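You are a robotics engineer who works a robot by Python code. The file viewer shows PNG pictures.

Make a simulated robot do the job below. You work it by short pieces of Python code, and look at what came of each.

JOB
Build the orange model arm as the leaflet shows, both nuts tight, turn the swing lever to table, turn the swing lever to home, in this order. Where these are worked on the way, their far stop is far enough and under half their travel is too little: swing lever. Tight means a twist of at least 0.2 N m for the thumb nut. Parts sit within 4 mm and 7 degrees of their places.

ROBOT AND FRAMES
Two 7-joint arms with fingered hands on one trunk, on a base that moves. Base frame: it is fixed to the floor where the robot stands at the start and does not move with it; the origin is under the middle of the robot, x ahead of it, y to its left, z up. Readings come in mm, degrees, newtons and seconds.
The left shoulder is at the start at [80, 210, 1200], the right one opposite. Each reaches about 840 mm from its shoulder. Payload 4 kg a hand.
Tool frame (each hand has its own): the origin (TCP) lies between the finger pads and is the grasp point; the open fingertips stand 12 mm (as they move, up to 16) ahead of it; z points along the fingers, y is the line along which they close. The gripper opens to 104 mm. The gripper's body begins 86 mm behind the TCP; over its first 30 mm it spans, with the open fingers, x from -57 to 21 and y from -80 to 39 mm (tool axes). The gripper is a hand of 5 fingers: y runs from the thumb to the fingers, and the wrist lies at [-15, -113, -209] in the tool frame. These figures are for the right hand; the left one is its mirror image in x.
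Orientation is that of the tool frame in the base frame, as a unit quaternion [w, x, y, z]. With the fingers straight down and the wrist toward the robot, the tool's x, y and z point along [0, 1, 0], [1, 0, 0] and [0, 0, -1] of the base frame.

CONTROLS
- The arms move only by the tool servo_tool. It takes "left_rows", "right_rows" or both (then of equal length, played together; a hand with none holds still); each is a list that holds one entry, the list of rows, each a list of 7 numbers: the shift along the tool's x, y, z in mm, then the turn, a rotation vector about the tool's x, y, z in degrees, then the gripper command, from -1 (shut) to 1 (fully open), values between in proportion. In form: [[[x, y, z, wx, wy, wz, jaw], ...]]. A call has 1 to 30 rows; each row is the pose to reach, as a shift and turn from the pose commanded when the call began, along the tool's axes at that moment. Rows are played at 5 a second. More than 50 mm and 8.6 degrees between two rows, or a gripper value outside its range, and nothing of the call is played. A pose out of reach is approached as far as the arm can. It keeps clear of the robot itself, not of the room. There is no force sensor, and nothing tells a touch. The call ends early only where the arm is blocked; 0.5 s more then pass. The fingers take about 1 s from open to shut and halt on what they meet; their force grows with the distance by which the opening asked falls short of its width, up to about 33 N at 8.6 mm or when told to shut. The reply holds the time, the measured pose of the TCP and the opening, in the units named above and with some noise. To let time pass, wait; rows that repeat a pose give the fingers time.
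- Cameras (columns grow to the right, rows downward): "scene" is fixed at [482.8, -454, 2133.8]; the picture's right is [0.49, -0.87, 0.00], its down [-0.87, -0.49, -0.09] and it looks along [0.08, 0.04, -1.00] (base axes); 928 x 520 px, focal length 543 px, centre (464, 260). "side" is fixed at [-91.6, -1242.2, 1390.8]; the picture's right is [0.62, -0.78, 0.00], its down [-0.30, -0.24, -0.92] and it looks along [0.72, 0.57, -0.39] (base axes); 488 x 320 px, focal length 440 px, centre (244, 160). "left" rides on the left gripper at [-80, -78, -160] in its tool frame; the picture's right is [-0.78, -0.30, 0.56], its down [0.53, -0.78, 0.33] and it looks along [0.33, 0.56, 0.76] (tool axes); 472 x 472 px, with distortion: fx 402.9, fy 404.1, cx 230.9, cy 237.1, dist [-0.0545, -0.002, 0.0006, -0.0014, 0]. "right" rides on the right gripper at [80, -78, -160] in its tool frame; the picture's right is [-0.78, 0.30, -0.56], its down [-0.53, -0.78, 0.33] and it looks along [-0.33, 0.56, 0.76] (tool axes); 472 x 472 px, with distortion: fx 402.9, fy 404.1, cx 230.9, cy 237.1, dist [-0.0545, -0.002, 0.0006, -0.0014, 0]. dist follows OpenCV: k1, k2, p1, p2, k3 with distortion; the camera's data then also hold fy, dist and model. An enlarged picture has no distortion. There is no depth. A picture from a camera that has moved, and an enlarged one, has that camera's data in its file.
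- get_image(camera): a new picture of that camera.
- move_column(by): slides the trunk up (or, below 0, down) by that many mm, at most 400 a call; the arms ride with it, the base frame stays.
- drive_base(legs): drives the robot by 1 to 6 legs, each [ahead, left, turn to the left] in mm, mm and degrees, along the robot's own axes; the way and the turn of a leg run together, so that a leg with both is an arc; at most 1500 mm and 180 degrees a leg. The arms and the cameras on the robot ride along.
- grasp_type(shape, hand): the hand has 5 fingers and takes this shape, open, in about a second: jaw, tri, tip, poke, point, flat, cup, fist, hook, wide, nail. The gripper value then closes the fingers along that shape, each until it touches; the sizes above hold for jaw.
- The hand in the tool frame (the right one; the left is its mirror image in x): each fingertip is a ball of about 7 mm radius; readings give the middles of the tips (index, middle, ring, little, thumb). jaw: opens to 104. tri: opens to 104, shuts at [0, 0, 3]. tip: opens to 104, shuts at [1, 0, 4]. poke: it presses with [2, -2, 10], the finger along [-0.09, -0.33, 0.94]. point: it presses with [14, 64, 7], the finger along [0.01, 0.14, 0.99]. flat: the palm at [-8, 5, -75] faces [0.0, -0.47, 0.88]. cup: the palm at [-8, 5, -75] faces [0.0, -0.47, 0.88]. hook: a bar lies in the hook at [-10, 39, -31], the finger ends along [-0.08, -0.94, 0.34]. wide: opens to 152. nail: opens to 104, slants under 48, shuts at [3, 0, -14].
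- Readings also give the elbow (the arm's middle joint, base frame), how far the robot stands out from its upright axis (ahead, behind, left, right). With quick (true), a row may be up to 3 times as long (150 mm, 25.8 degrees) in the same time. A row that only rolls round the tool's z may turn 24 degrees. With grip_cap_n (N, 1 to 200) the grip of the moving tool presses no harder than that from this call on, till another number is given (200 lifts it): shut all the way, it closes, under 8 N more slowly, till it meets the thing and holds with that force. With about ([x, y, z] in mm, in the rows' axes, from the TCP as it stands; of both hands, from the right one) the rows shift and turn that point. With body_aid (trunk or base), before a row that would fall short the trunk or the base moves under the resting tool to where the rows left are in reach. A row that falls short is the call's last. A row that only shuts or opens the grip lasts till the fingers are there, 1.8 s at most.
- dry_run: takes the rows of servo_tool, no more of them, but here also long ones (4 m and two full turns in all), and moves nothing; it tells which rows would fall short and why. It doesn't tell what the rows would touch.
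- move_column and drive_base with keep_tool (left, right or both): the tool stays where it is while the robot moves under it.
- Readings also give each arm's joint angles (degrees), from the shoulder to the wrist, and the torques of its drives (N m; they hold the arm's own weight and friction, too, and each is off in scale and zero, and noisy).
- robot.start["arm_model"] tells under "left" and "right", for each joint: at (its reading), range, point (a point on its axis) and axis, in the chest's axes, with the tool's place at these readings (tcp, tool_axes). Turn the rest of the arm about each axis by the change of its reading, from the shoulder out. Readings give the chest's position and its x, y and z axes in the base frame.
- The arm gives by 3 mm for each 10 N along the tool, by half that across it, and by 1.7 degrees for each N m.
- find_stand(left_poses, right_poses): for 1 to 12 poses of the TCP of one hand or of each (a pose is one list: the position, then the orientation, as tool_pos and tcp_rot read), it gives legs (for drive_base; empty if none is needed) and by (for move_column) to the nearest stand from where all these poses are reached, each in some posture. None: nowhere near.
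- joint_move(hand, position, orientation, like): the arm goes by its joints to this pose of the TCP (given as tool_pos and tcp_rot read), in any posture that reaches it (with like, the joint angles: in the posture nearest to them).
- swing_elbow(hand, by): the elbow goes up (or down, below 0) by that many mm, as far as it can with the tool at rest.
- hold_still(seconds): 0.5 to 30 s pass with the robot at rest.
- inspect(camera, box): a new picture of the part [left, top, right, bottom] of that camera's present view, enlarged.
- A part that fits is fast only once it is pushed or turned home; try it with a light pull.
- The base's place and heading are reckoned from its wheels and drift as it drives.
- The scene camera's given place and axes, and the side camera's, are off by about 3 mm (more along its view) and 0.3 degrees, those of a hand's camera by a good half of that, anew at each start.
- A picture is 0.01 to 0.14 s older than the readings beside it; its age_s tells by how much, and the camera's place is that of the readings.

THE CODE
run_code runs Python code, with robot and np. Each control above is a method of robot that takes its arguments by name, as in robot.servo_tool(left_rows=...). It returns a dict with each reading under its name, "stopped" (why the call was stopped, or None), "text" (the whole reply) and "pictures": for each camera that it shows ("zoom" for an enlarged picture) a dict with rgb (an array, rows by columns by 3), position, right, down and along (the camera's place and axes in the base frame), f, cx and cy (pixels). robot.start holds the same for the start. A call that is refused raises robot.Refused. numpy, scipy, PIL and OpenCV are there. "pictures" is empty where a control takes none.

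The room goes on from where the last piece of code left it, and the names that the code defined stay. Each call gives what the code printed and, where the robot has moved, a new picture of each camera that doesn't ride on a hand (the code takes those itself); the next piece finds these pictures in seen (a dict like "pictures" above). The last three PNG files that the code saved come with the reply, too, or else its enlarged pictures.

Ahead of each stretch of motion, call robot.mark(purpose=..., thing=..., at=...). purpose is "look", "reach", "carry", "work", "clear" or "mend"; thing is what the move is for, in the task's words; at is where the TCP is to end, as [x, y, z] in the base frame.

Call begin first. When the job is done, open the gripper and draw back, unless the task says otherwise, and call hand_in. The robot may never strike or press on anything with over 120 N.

Request:
begin()

```text
The code runs in /workdir/runs/start0.
t: 0.0
left_tool_pos: [586.0, -23.1, 1198.0]
left_tcp_rot: [-0.002, 0.708, 0.707, 0.0]
left_gripper_width: 103.7
left_shape: jaw
left_fingertips: [[-6.1, 58.3, 2.6], [10.6, 58.9, 3.7], [28.0, 60.0, 0.3], [43.4, 57.3, -18.8], [-0.1, -59.1, 1.8]]
left_joint angles: [-28.7, 83.9, -0.7, 62.7, -17.6, -112.2, 17.2]
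left_joint torques: [-0.52, 16.34, -0.38, 4.07, -0.14, 0.94, -0.03]
left_elbow: [340.5, 69.4, 1146.8]
right_tool_pos: [353.8, -472.8, 1110.1]
right_tcp_rot: [-0.001, 0.707, 0.707, -0.001]
right_gripper_width: 103.5
right_shape: jaw
right_fingertips: [[5.7, 57.7, 3.3], [-11.3, 59.7, 4.0], [-28.4, 58.8, -0.1], [-42.7, 57.4, -18.8], [0.5, -59.3, 1.5]]
right_joint angles: [82.8, 63.7, -26.9, 103.8, 68.6, -115.4, -7.3]
right_joint torques: [-1.13, 12.54, 3.64, 1.21, 0.01, 0.78, 0.11]
right_elbow: [104.4, -470.0, 1052.8]
trunk travel left (down, up): [-575.0, 265.0]
robot x, y, heading: [1.2, 2.7, -0.3]
stands out: [661.0, 270.0, 295.0, 540.0]
chest position: [3.9, -2.6, 1199.9]
chest axes: [[1.0, 0.0, -0.0024], [0.0, 1.0, 0.0018], [0.0024, -0.0018, 1.0]]
at 0 s; pictures: scene, side
```

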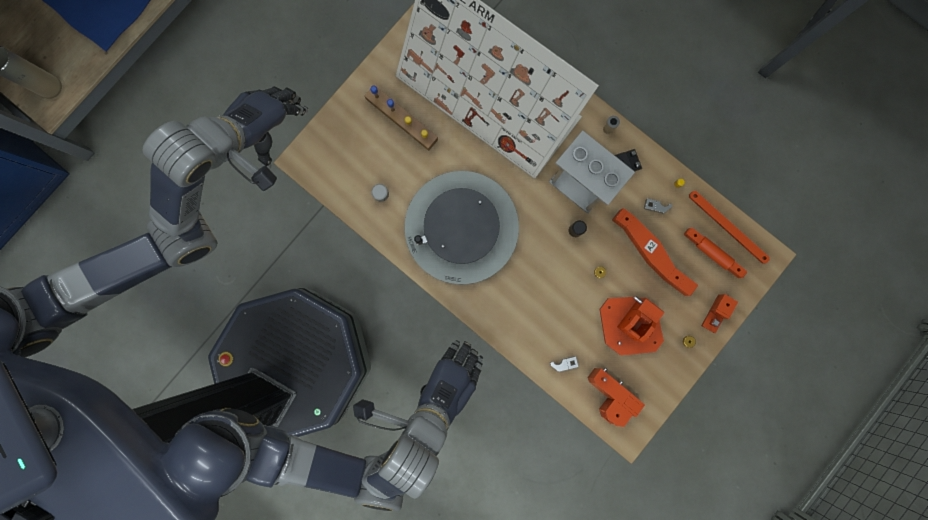

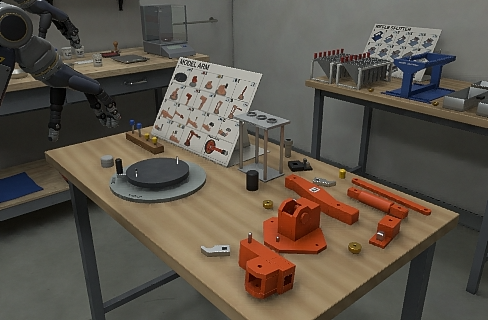

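```python
from PIL import Image
import cv2, json
print(robot.start.keys())
print(robot.start['arm_model'])
for k,v in robot.start['pictures'].items():
    print(k,{a:b for a,b in v.items() if a!='rgb'})
def sv(r,name,cam='zoom'):
    p=r['pictures'][cam]; Image.fromarray(p['rgb']).save(name); return p
r=robot.inspect(camera='side',box=[150,50,270,170]); p=sv(r,'a.png'); print(r['text'], p['rgb'].shape,{a:b for a,b in p.items() if a!='rgb'})
r=robot.inspect(camera='scene',box=[390,0,610,180]); p=sv(r,'b.png');print(p['rgb'].shape)
```

```text
dict_keys(['stopped', 'text', 't', 'left_tool_pos', 'left_tcp_rot', 'left_gripper_width', 'left_shape', 'left_fingertips', 'left_joint angles', 'left_joint torques', 'left_elbow', 'right_tool_pos', 'right_tcp_rot', 'right_gripper_width', 'right_shape', 'right_fingertips', 'right_joint angles', 'right_joint torques', 'right_elbow', 'trunk travel left (down, up)', 'robot x, y, heading', 'stands out', 'chest position', 'chest axes', 'pictures', 'arm_model'])
{'left': {'at': [-28.66, 83.88, -0.68, 62.7, -17.58, -112.18, 17.21], 'range': [[-107.0, 107.0], [-66.0, 124.0], [-147.0, 147.0], [2.0, 147.0], [-164.0, 164.0], [-115.0, 115.0], [-172.0, 172.0]], 'point': [[77.0, 212.3, 69.9], [77.1, 212.2, -0.1], [155.7, 169.2, -9.4], [337.2, 70.2, -51.1], [368.2, 52.0, 40.2], [465.4, -3.4, 210.8], [507.7, -3.6, 155.0]], 'axis': [[-0.0024, 0.0018, 1.0], [-0.4797, -0.8775, 0.0004], [-0.8727, 0.4771, 0.1037], [-0.4807, -0.8768, -0.0114], [-0.4762, 0.2719, -0.8362], [-0.2358, -0.9556, -0.1765], [-0.6046, 0.0021, 0.7965]], 'slides': [False, False, False, False, False, False, False], 'tcp': [579.6, -19.0, 2.0], 'tool_axes': [[0.0001, 1.0, -0.0025], [1.0, -0.0001, 0.0035], [0.0035, -0.0025, -1.0]]}, 'right': {'at': [82.8, 63.74, -26.87, 103.78, 68.65, -115.37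, -7.25], 'range': [[-107.0, 107.0], [-66.0, 124.0], [-147.0, 147.0], [2.0, 147.0], [-164.0, 164.0], [-115.0, 115.0], [-172.0, 172.0]], 'point': [[77.0, -207.7, 70.7], [77.1, -207.8, 0.7], [87.3, -288.0, -39.0], [101.3, -468.3, -147.5], [140.3, -460.2, -58.0], [233.1, -483.0, 122.3], [275.4, -483.1, 66.5]], 'axis': [[0.0024, -0.0018, -1.0], [-0.9921, -0.1254, -0.0021], [0.1135, -0.8905, -0.4405], [-0.8609, -0.3095, 0.4039], [0.4547, -0.1118, 0.8836], [-0.1008, -0.9922, -0.0736], [0.6047, -0.0023, -0.7964]], 'slides': [False, False, False, False, False, False, False], 'tcp': [347.3, -468.6, -86.6], 'tool_axes': [[0.0003, 1.0, -0.0027], [1.0, -0.0003, 0.0036], [0.0036, -0.0027, -1.0]]}}
scene {'position': array([ 482.8, -454. , 2133.8]), 'right': array([ 0.4877, -0.873 ,  0.    ]), 'down': array([-0.8696, -0.4858, -0.0885]), 'along': array([ 0.0773,  0.0432, -0.9961]), 'f': 543.0, 'cx': 464.0, 'cy': 260.0, 'age_s': 0.125}
right {'position': array([ 274.4, -392.4, 1271.3]), 'right': array([ 0.2963, -0.7772,  0.5552]), 'down': array([-0.7767, -0.5343, -0.3335]), 'along': array([ 0.5558, -0.3324, -0.762 ]), 'f': 402.9, 'cx': 230.9, 'cy': 237.1, 'fy': 404.1, 'dist': array([-0.0545, -0.002 ,  0.0006, -0.0014,  0.    ]), 'model': 'radial', 'age_s': 0.019}
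left {'position': array([ 507.6, -104.5, 1359.2]), 'right': array([-0.2968, -0.7757, -0.5569]), 'down': array([-0.7765,  0.5356, -0.332 ]), 'along': array([ 0.5558,  0.334 , -0.7613]), 'f': 402.9, 'cx': 230.9, 'cy': 237.1, 'fy': 404.1, 'dist': array([-0.0545, -0.002 ,  0.0006, -0.0014,  0.    ]), 'model': 'radial', 'age_s': 0.037}
side {'position': array([  -91.6, -1242.2,  1390.8]), 'right': array([ 0.6227, -0.7825,  0.    ]), 'down': array([-0.3019, -0.2403, -0.9226]), 'along': array([ 0.7219,  0.5745, -0.3858]), 'f': 439.6, 'cx': 244.0, 'cy': 160.0, 'age_s': 0.085}
2.67 times; it has an f, cx and cy of its own (320, 488, 3) {'position': array([  -91.6, -1242.2,  1390.8]), 'right': array([ 0.6227, -0.7825,  0.    ]), 'down': array([-0.3019, -0.2403, -0.9226]), 'along': array([ 0.7219,  0.5745, -0.3858]), 'f': 1172.3, 'cx': 334.7, 'cy': 293.3, 'age_s': 0.085}
(520, 928, 3)
at 0 s; pictures: a.png, b.png
```

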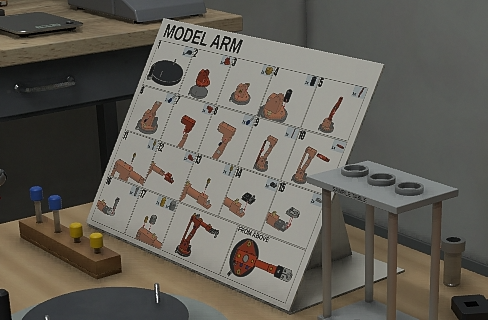

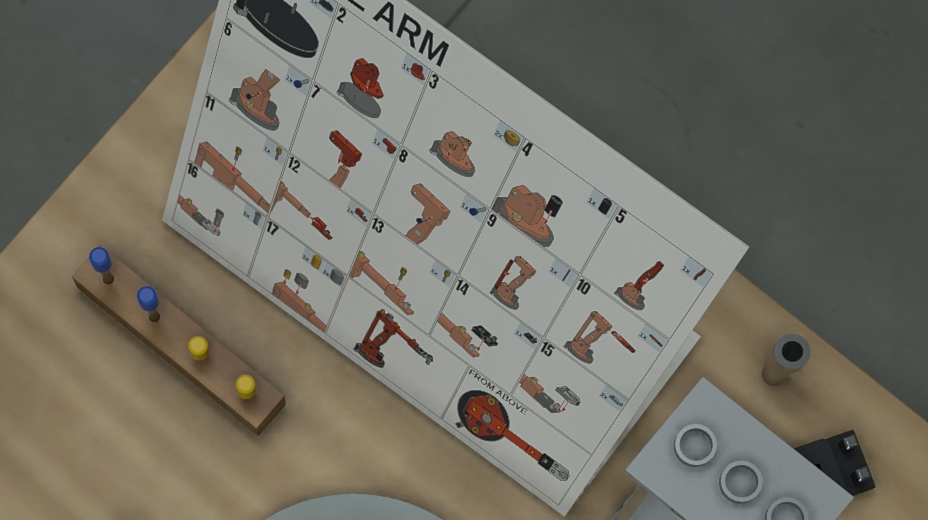

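```python
def zoom(cam,box,name=None,up=1):
    r=robot.inspect(camera=cam,box=[int(b) for b in box]); p=r['pictures']['zoom']
    if name:
        im=Image.fromarray(p['rgb'])
        if up!=1: im=im.resize((int(im.width*up),int(im.height*up)),Image.LANCZOS)
        im.save(name)
    return p
p=zoom('scene',[400,0,520,70],'a.png',1.5)
p=zoom('scene',[480,35,610,115],'b.png',1.5)
p=zoom('scene',[390,35,510,115],'c.png',1.5)
```

```text
at 0 s; pictures: a.png, b.png, c.png
```

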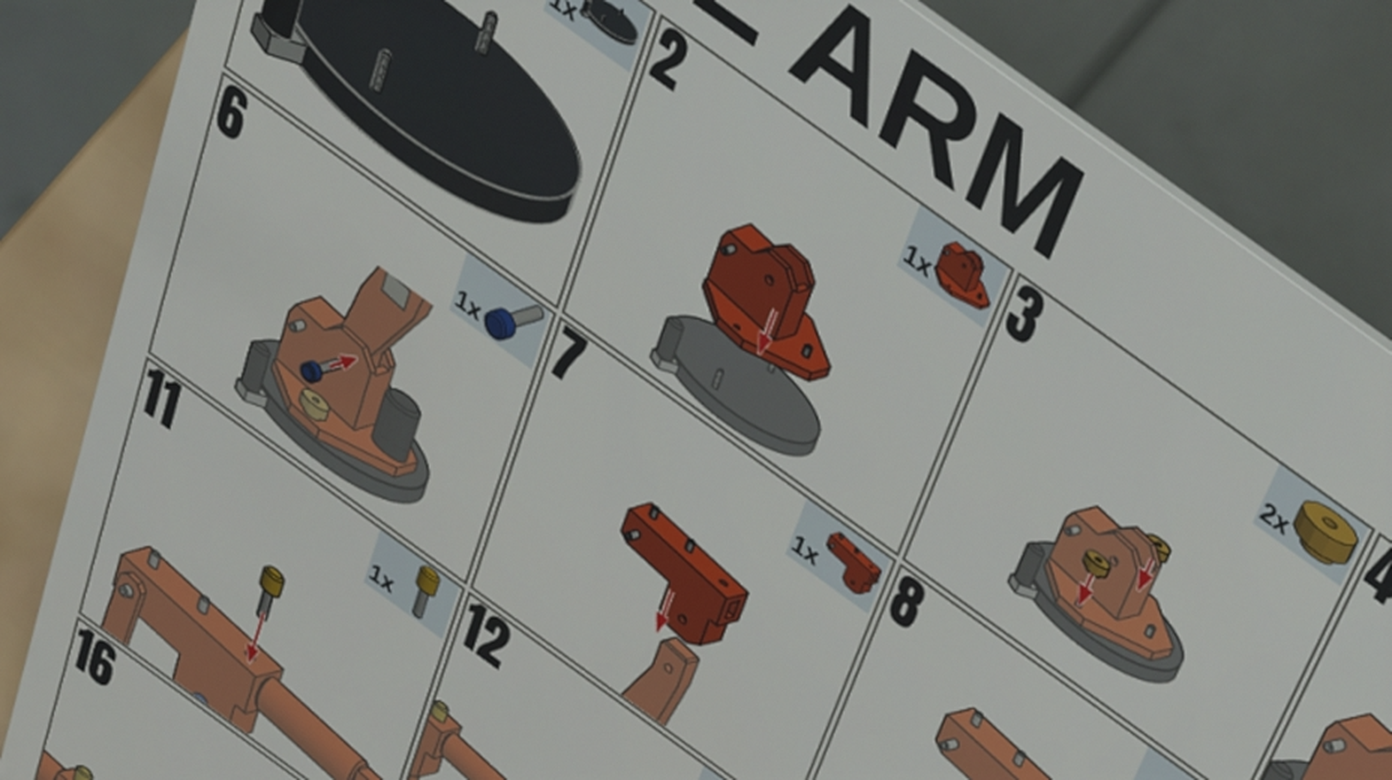

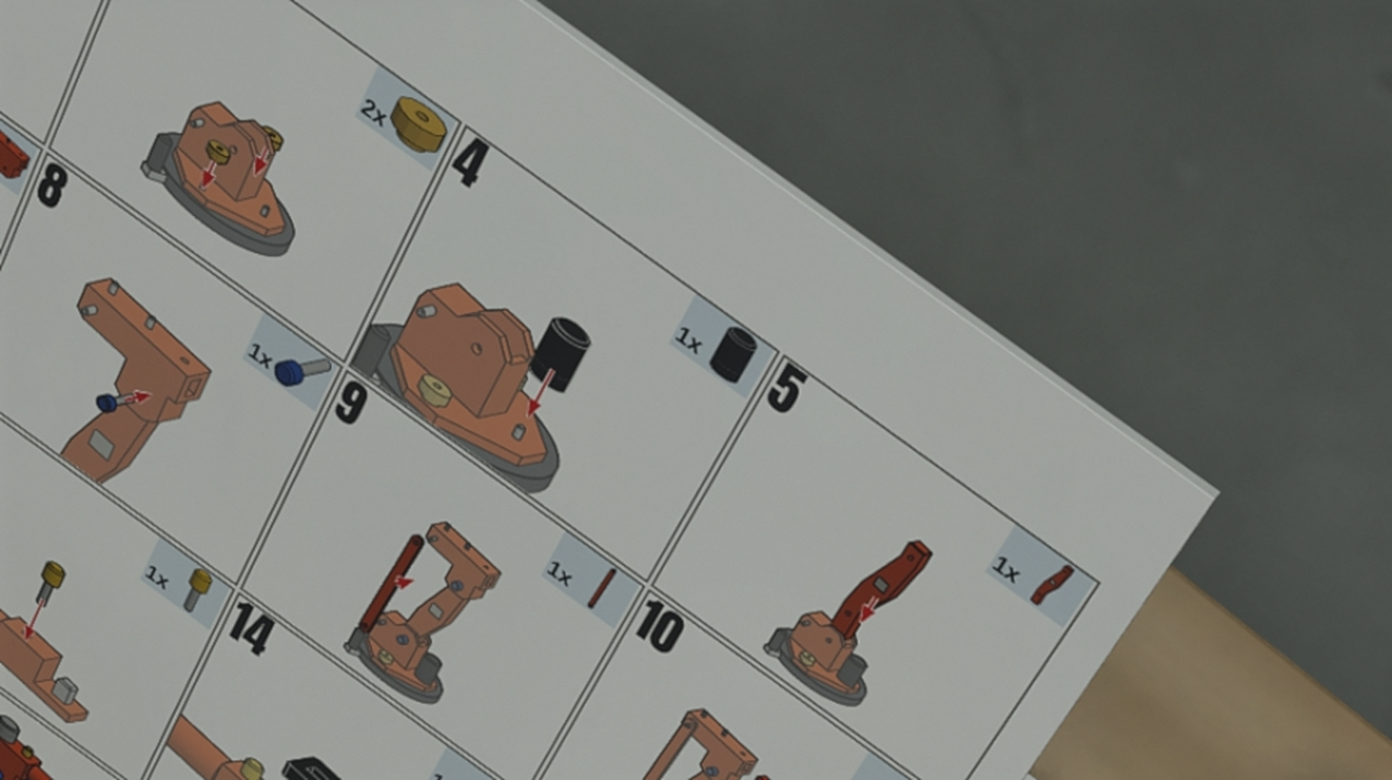

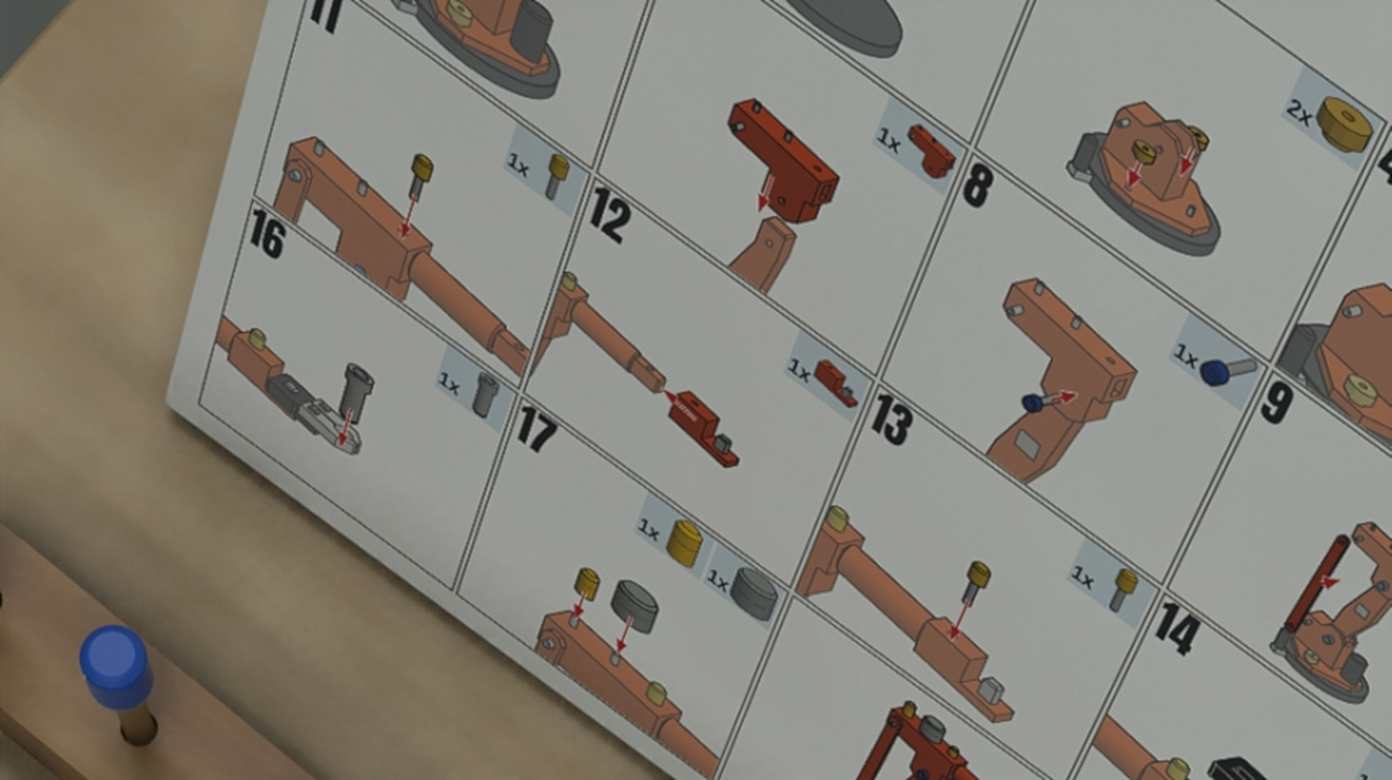

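```python
p=zoom('scene',[455,85,585,175],'a.png',1.5)
p=zoom('scene',[545,110,700,200],'b.png',1.5)
p=zoom('scene',[590,180,790,300],'c.png',1.5)
```

```text
at 0 s; pictures: a.png, b.png, c.png
```

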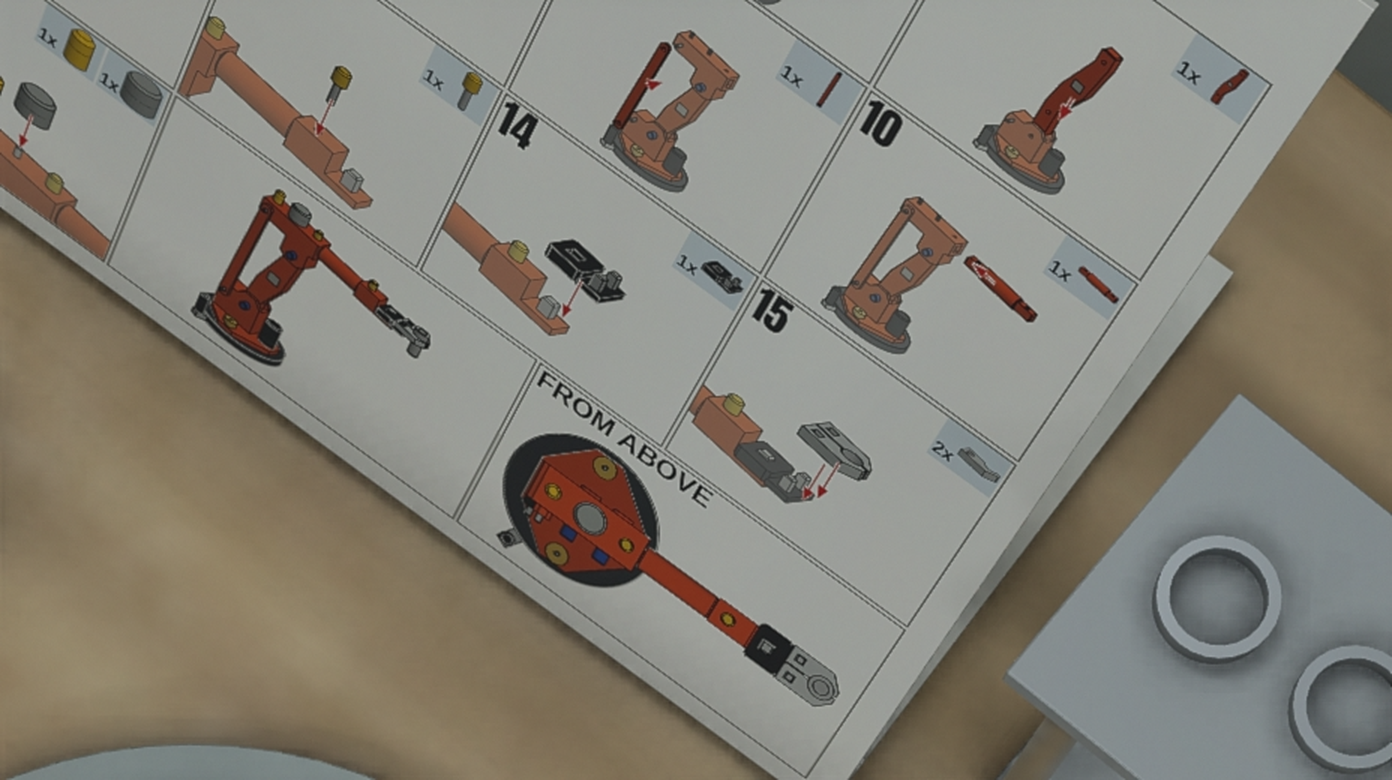

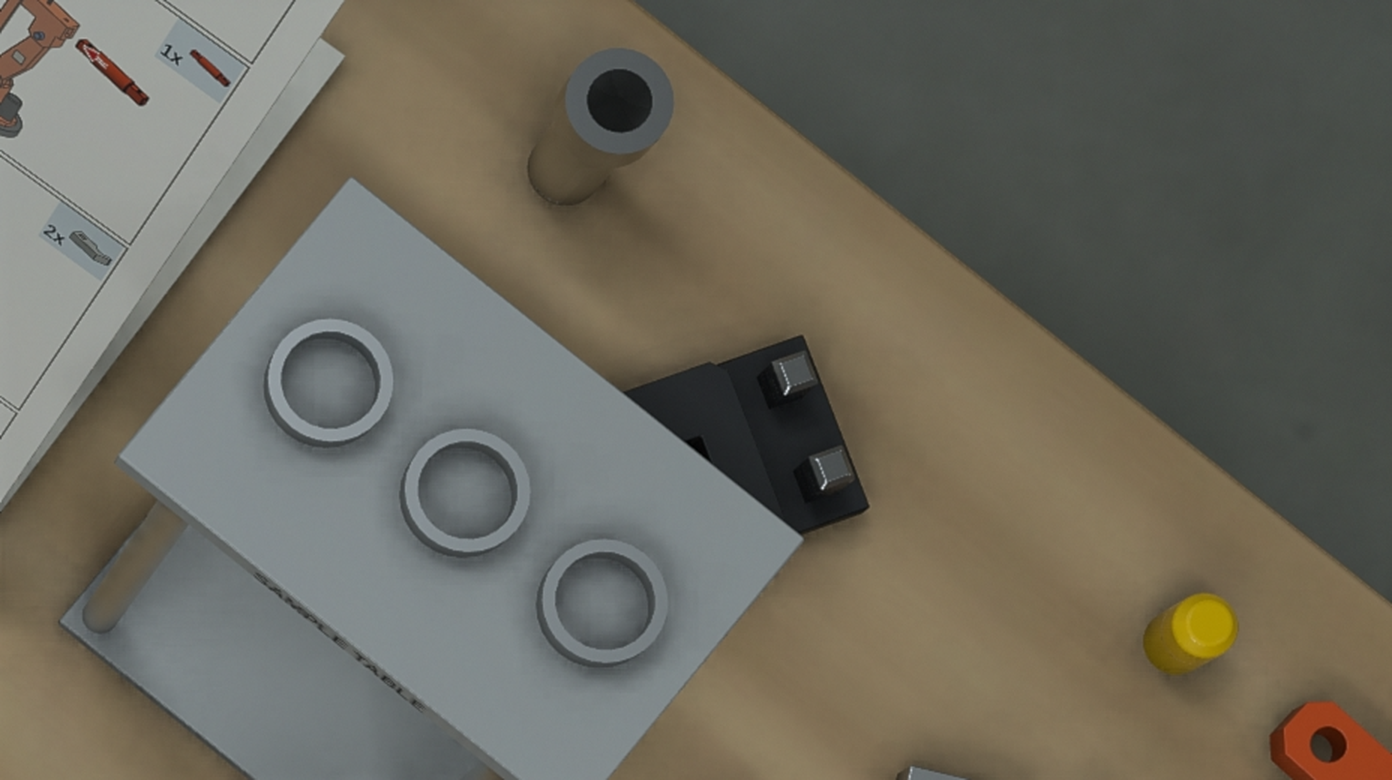

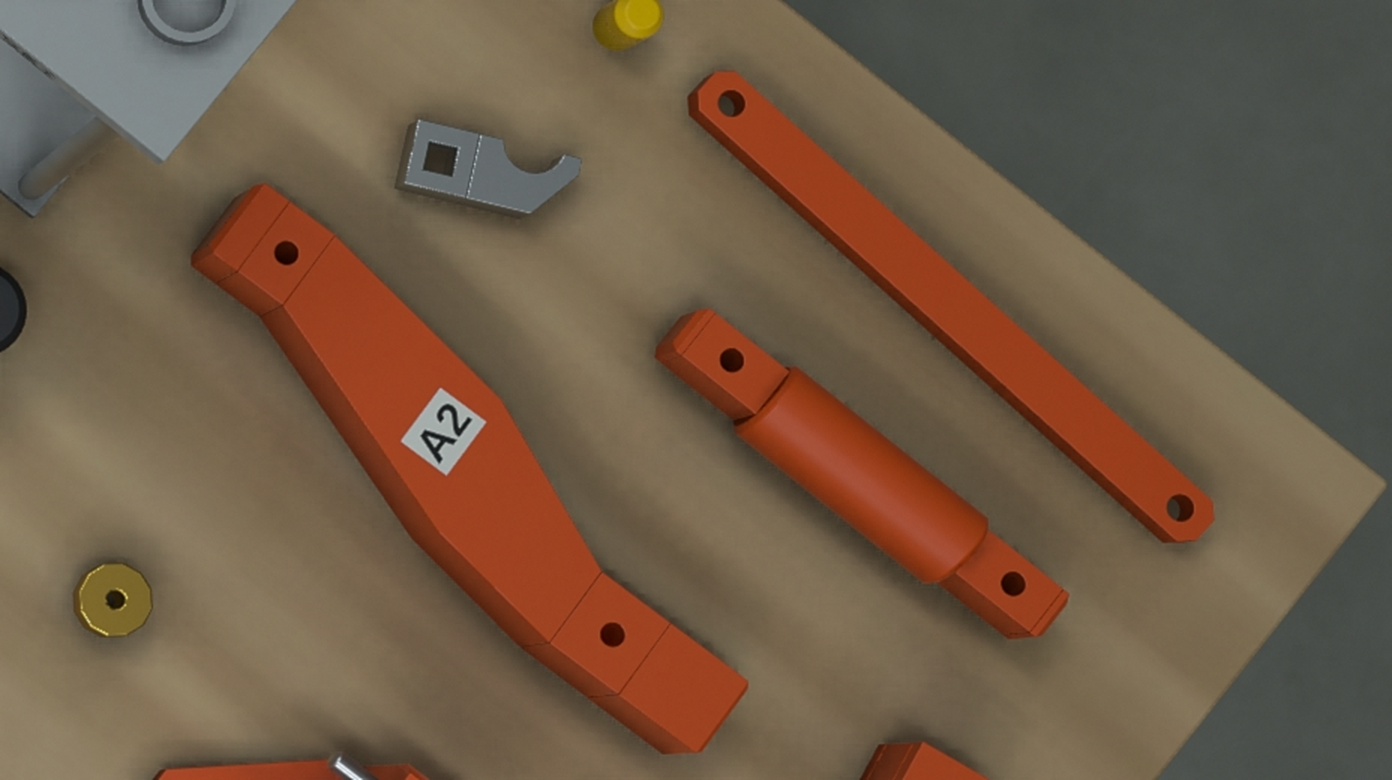

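```python
p=zoom('scene',[580,260,750,365],'a.png',1.5)
p=zoom('scene',[540,345,690,435],'b.png',1.5)
p=zoom('scene',[350,160,550,295],'c.png',1.5)
```

```text
at 0 s; pictures: a.png, b.png, c.png
```

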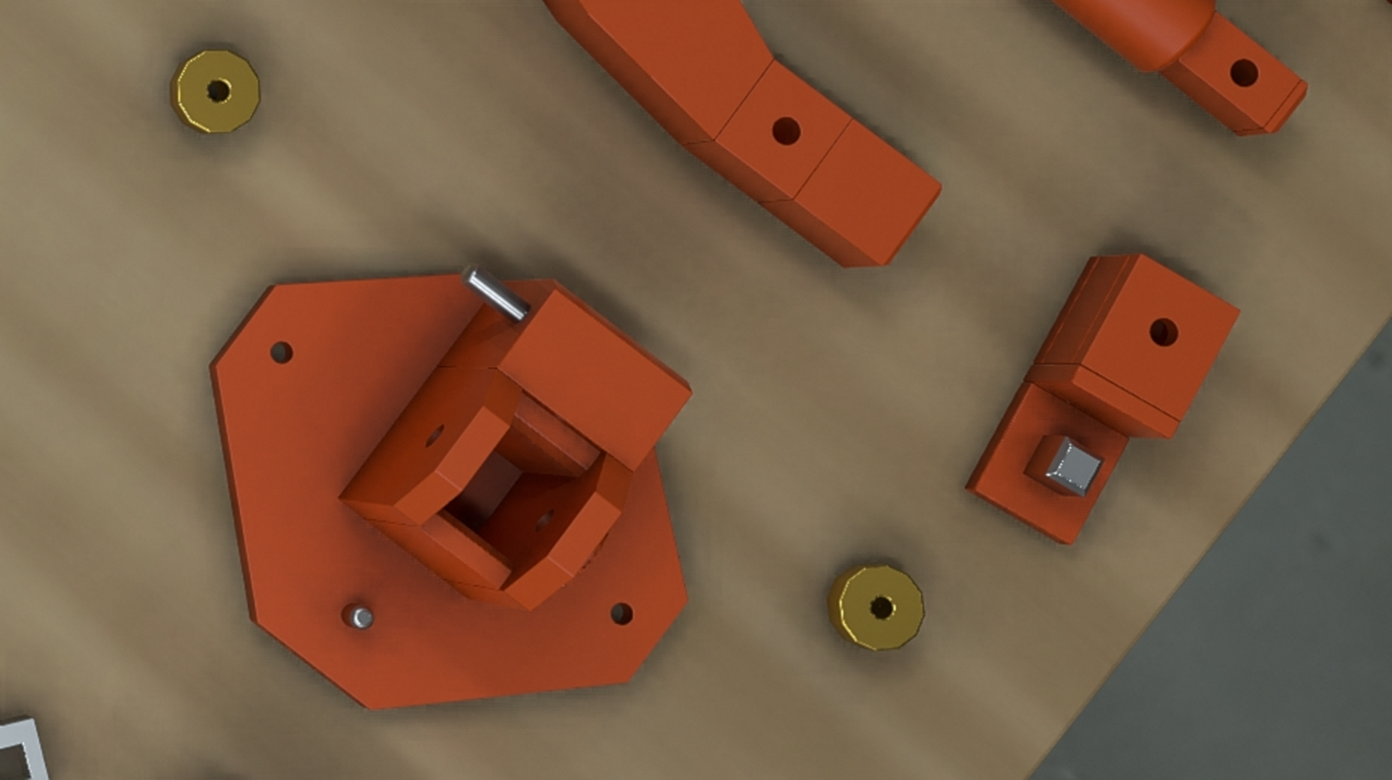

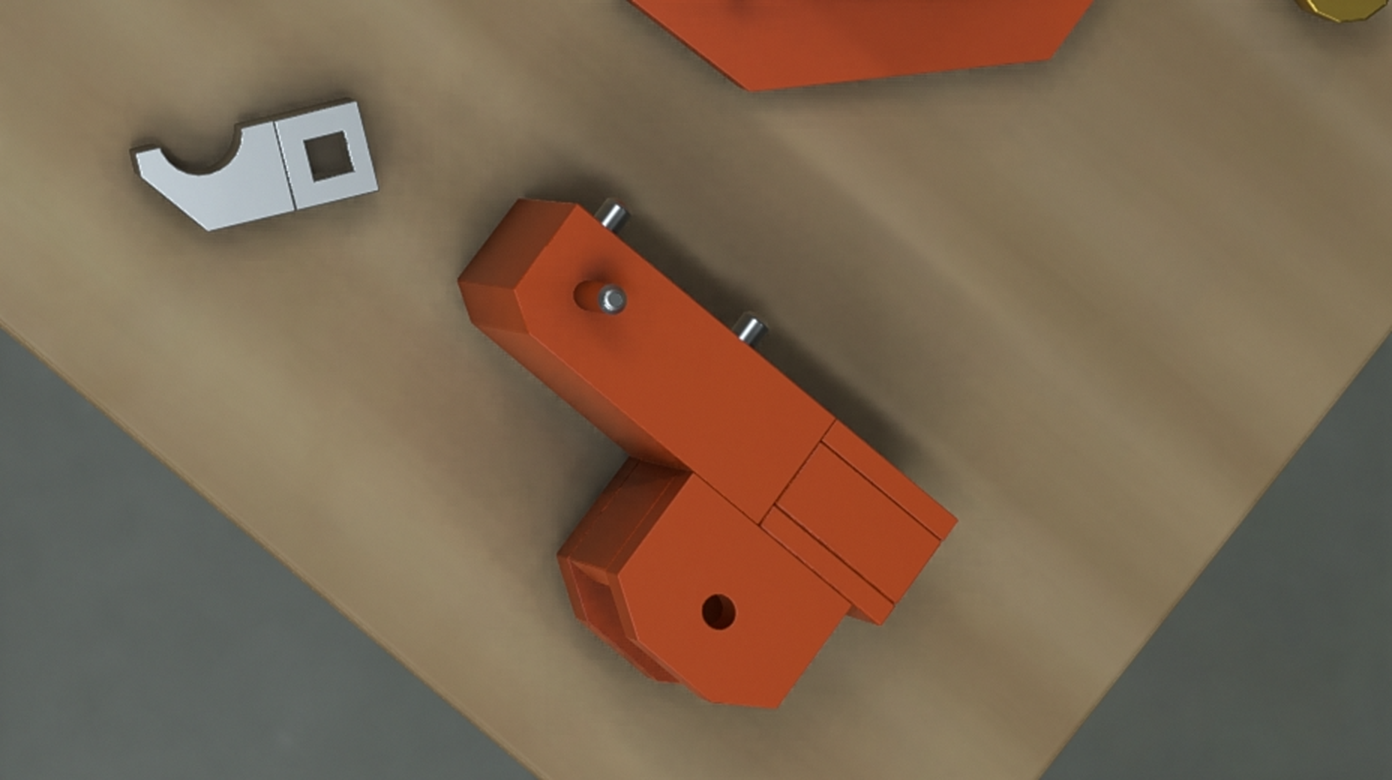

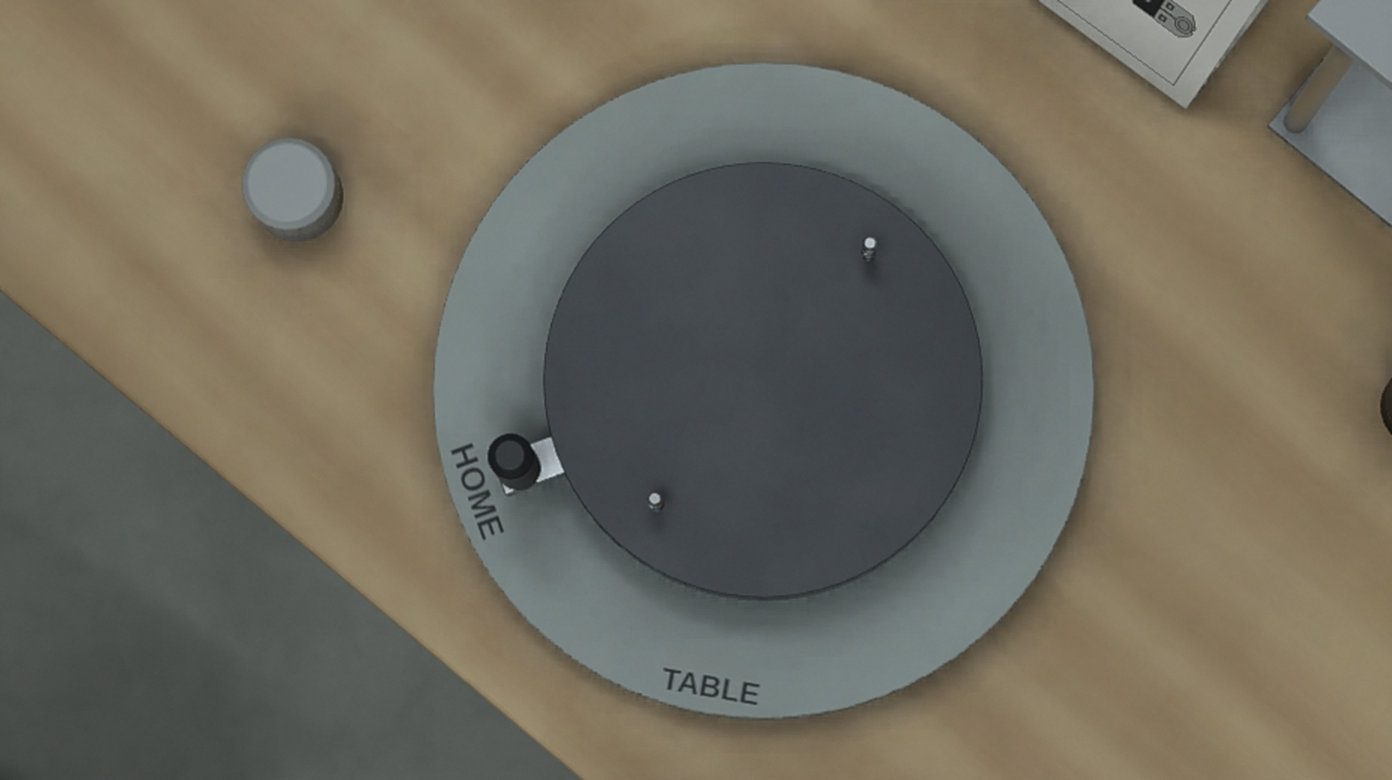

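```python
p=zoom('side',[230,190,350,305],'a.png',2.5)
p=zoom('side',[320,160,440,260],'b.png',2.5)
p=zoom('side',[95,115,215,205],'c.png',2.5)
```

```text
at 0 s; pictures: a.png, b.png, c.png
```

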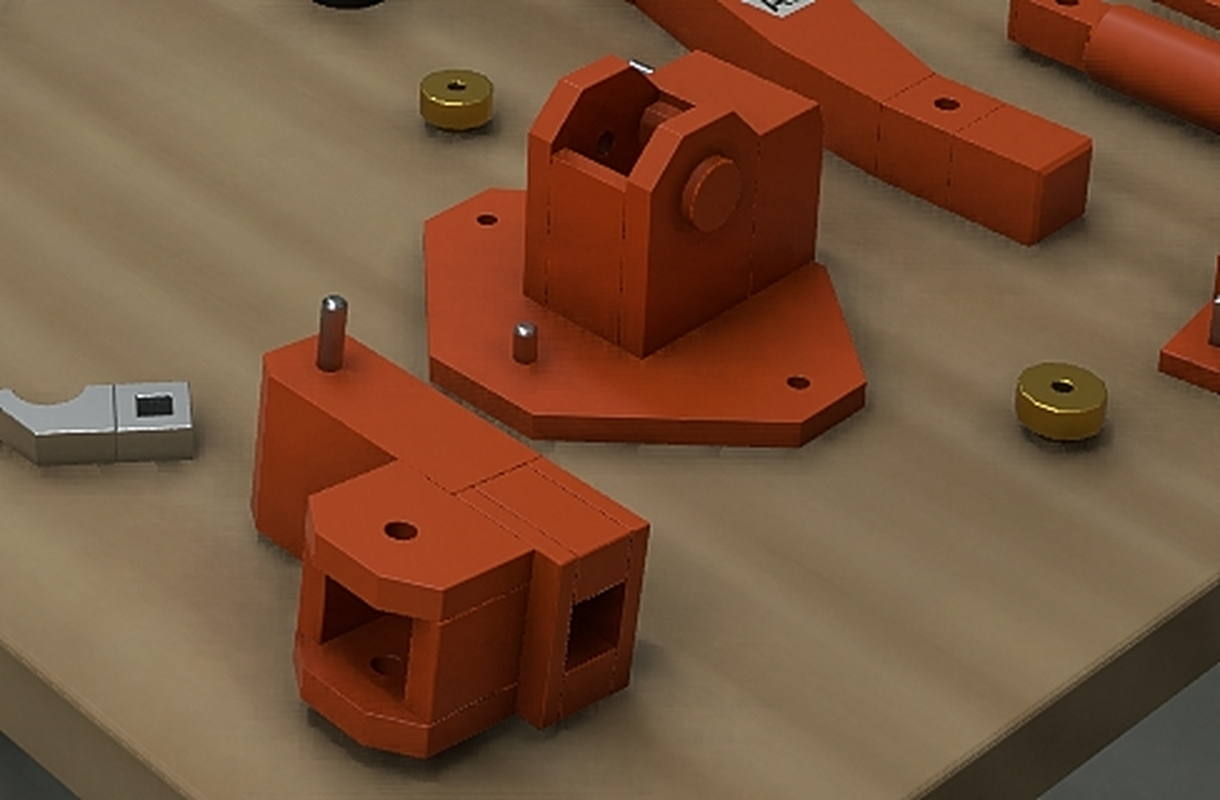

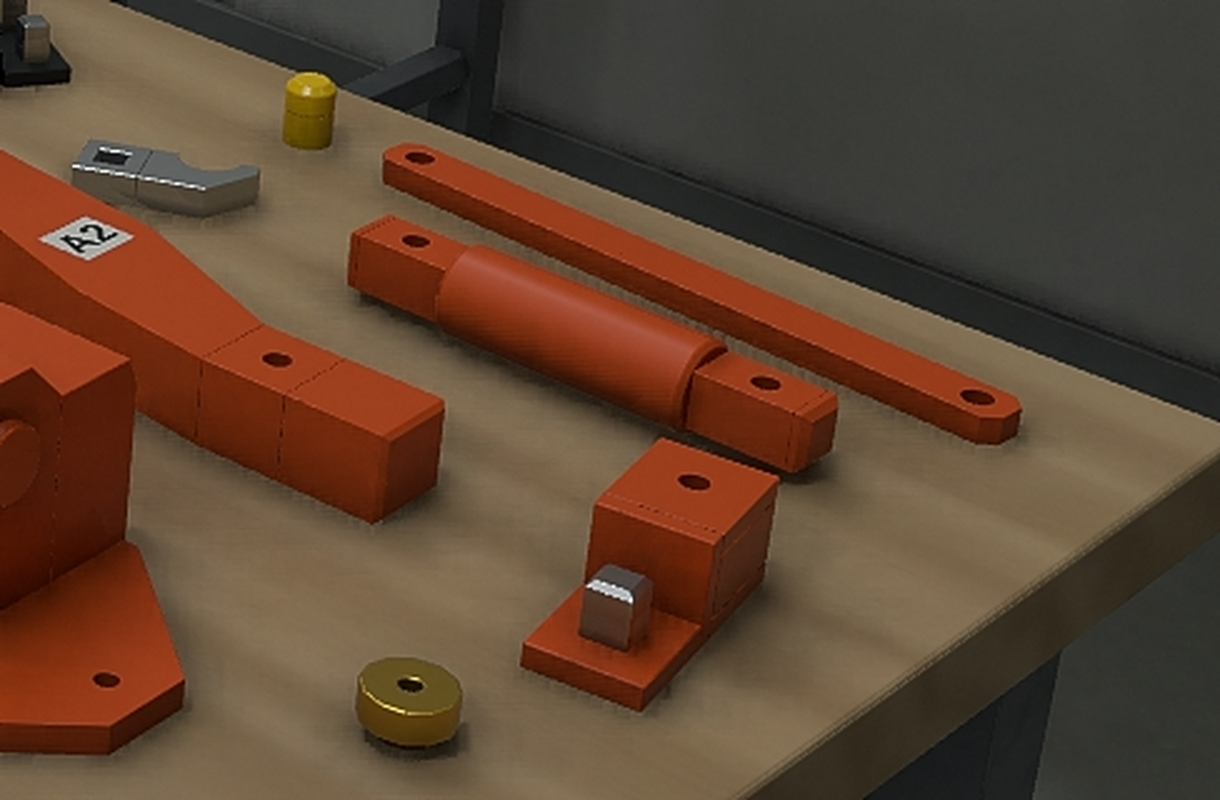

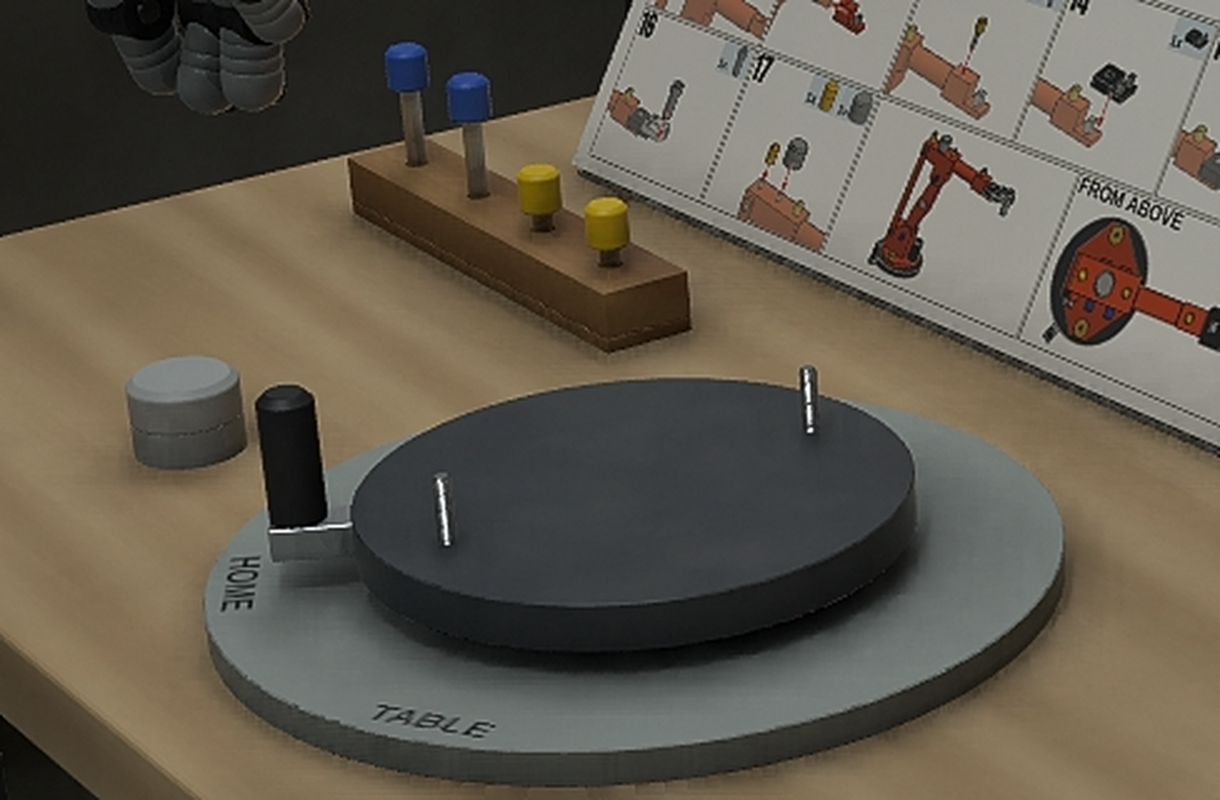

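```python
src='''
import numpy as np, cv2
from PIL import Image, ImageDraw
from scipy.spatial.transform import Rotation as Rot
from scipy.optimize import least_squares
np.set_printoptions(precision=2,suppress=True,linewidth=160)
A=lambda *a: np.array(a[0] if len(a)==1 else a,dtype=float)
def unit(v): v=np.asarray(v,float); return v/np.linalg.norm(v)
def camR(p):
    M=np.array([p['right'],p['down'],p['along']],float).T
    u,s,vt=np.linalg.svd(M); return u@vt
def ray(p,uv):
    x=(uv[0]-p['cx'])/p['f']; y=(uv[1]-p['cy'])/p.get('fy',p['f'])
    if p.get('dist') is not None:
        x,y=cv2.undistortPoints(np.array([[[x,y]]],float),np.eye(3),np.array(p['dist'],float))[0,0]
    return np.array(p['position'],float), unit(camR(p)@np.array([x,y,1.]))
def proj(p,X):
    X=np.asarray(X,float); c=(X-np.array(p['position']))@camR(p)
    x=c[...,0]/c[...,2]; y=c[...,1]/c[...,2]
    if p.get('dist') is not None:
        k1,k2,p1,p2,k3=p['dist']; r2=x*x+y*y; k=1+k1*r2+k2*r2*r2+k3*r2**3
        x,y=x*k+2*p1*x*y+p2*(r2+2*x*x), y*k+p1*(r2+2*y*y)+2*p2*x*y
    return np.stack([x*p['f']+p['cx'],y*p.get('fy',p['f'])+p['cy']],-1)
def onz(p,uv,z):
    o,d=ray(p,uv); return o+d*(z-o[2])/d[2]
def onplane(p,uv,P,n):
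    o,d=ray(p,uv); n=np.asarray(n,float); return o+d*((np.asarray(P)-o)@n)/(d@n)
def tri(*obs):
    M=np.zeros((3,3));b=np.zeros(3);rs=[]
    for p,uv in obs:
        o,d=ray(p,uv);Q=np.eye(3)-np.outer(d,d);M+=Q;b+=Q@o;rs.append((o,Q))
    X=np.linalg.solve(M,b); return X,np.array([np.linalg.norm(Q@(X-o)) for o,Q in rs])
'''
open('geo.py','w').write(src); exec(src)
sc=robot.start['pictures']['scene']; sd=robot.start['pictures']['side']
def zz(cam,box): return zoom(cam,box)
s1=zz('scene',[580,260,750,365]); s2=zz('scene',[540,345,690,435]); s3=zz('scene',[350,160,550,295]); s4=zz('scene',[590,180,790,300])
d1=zz('side',[230,190,350,305]); d2=zz('side',[320,160,440,260]); d3=zz('side',[95,115,215,205])
def T(ps,a,pd,b,n):
    X,e=tri((ps,A(a)/1.5),(pd,A(b)/2.5)); print(n,X,e); return X
T(s1,(281,352),d1,(487,219),'base hole1')
T(s1,(622,613),d1,(798,382),'base hole2')
T(s1,(363,617),d1,(525,326),'base peg top')
T(s1,(218,90),d1,(457,86),'nut1')
T(s1,(882,607),d1,(1063,386),'nut2')
T(s1,(786,130),d1,(946,103),'A2 hole')
T(s2,(718,611),d1,(401,530),'elbow hole')
T(s2,(613,299),d1,(334,298),'elbow peg')
T(s4,(1386,484),d2,(1240,430),'table corner~')
T(s4,(731,103),d2,(420,158),'link h1')
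T(s4,(1180,508),d2,(977,397),'link h2')
T(s4,(731,360),d2,(416,241),'tube h1')
T(s4,(1013,584),d2,(765,383),'tube h2')
T(s1,(1163,331),d2,(694,482),'wrist h')
T(s3,(655,498),d3,(441,475),'stud1')
T(s3,(870,243),d3,(808,368),'stud2')
T(s3,(510,455),d3,(286,392),'lever')
T(s3,(289,183),d3,(184,375),'graycap')
```

```text
base hole1 [ 646.21 -744.41  866.13] [4.28 4.28]
base hole2 [ 626.39 -874.32  866.28] [4.56 4.56]
base peg top [ 584.92 -801.6   877.88] [4.46 4.46]
nut1 [ 708.16 -687.68  871.4 ] [4.39 4.39]
nut2 [ 666.83 -941.68  871.84] [4.6 4.6]
A2 hole [ 780.06 -843.16  886.97] [4.85 4.85]
elbow hole [ 439.63 -860.85  912.6 ] [3.94 3.94]
elbow peg [ 495.24 -796.1   929.58] [4.13 4.13]
table corner~ [  972.5  -1071.4    858.23] [5.32 5.32]
link h1 [ 977.76 -798.42  867.35] [5.03 5.03]
link h2 [  924.87 -1006.21   867.68] [5.14 5.14]
tube h1 [ 889.28 -837.04  881.6 ] [4.81 4.81]
tube h2 [ 866.56 -960.38  881.88] [5.12 5.12]
wrist h [ 780.78 -970.8   891.06] [4.87 4.87]
stud1 [ 578.5  -341.83  912.89] [3.88 3.88]
stud2 [ 707.94 -365.87  912.94] [4.15 4.15]
lever [ 564.71 -286.6   930.18] [3.38 3.38]
graycap [ 620.74 -146.85  882.05] [3.6 3.6]
at 0 s; pictures: 020_zoom.png, 021_zoom.png, 022_zoom.png
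```

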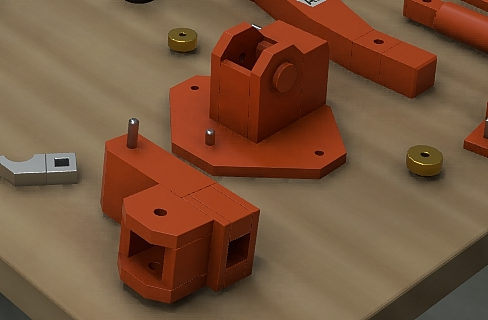

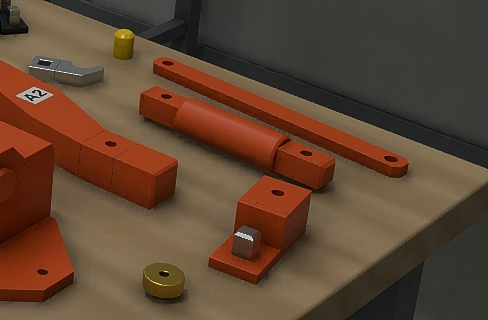

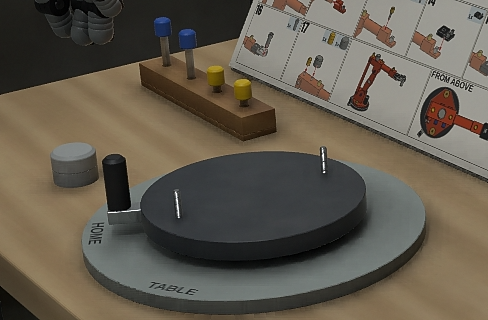

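```python
rl=robot.get_image(camera='left'); rr=robot.get_image(camera='right')
pl=rl['pictures']['left']; pr=rr['pictures']['right']
Image.fromarray(pl['rgb']).resize((944,944),Image.LANCZOS).save('a.png')
Image.fromarray(pr['rgb']).resize((944,944),Image.LANCZOS).save('b.png')
print(rl['text']); print(rl.keys())
r=robot.inspect(camera='left',box=[0,0,236,236]); print(r['text'], r.keys(), r['pictures']['zoom']['rgb'].shape,{a:b for a,b in r['pictures']['zoom'].items() if a!='rgb'})
```

```text
taken
dict_keys(['stopped', 'text', 'taken', 'pictures'])
1.92 times; it has an f, cx and cy of its own dict_keys(['stopped', 'text', '1.92 times; it has an f, cx and cy of its own', 'pictures']) (472, 472, 3) {'position': array([ 507.6, -104.5, 1359.2]), 'right': array([-0.3 , -0.78, -0.56]), 'down': array([-0.78,  0.54, -0.33]), 'along': array([ 0.56,  0.33, -0.76]), 'f': 774.6, 'cx': 461.5, 'cy': 473.8, 'age_s': 0.037}
at 0 s; pictures: a.png, b.png
```

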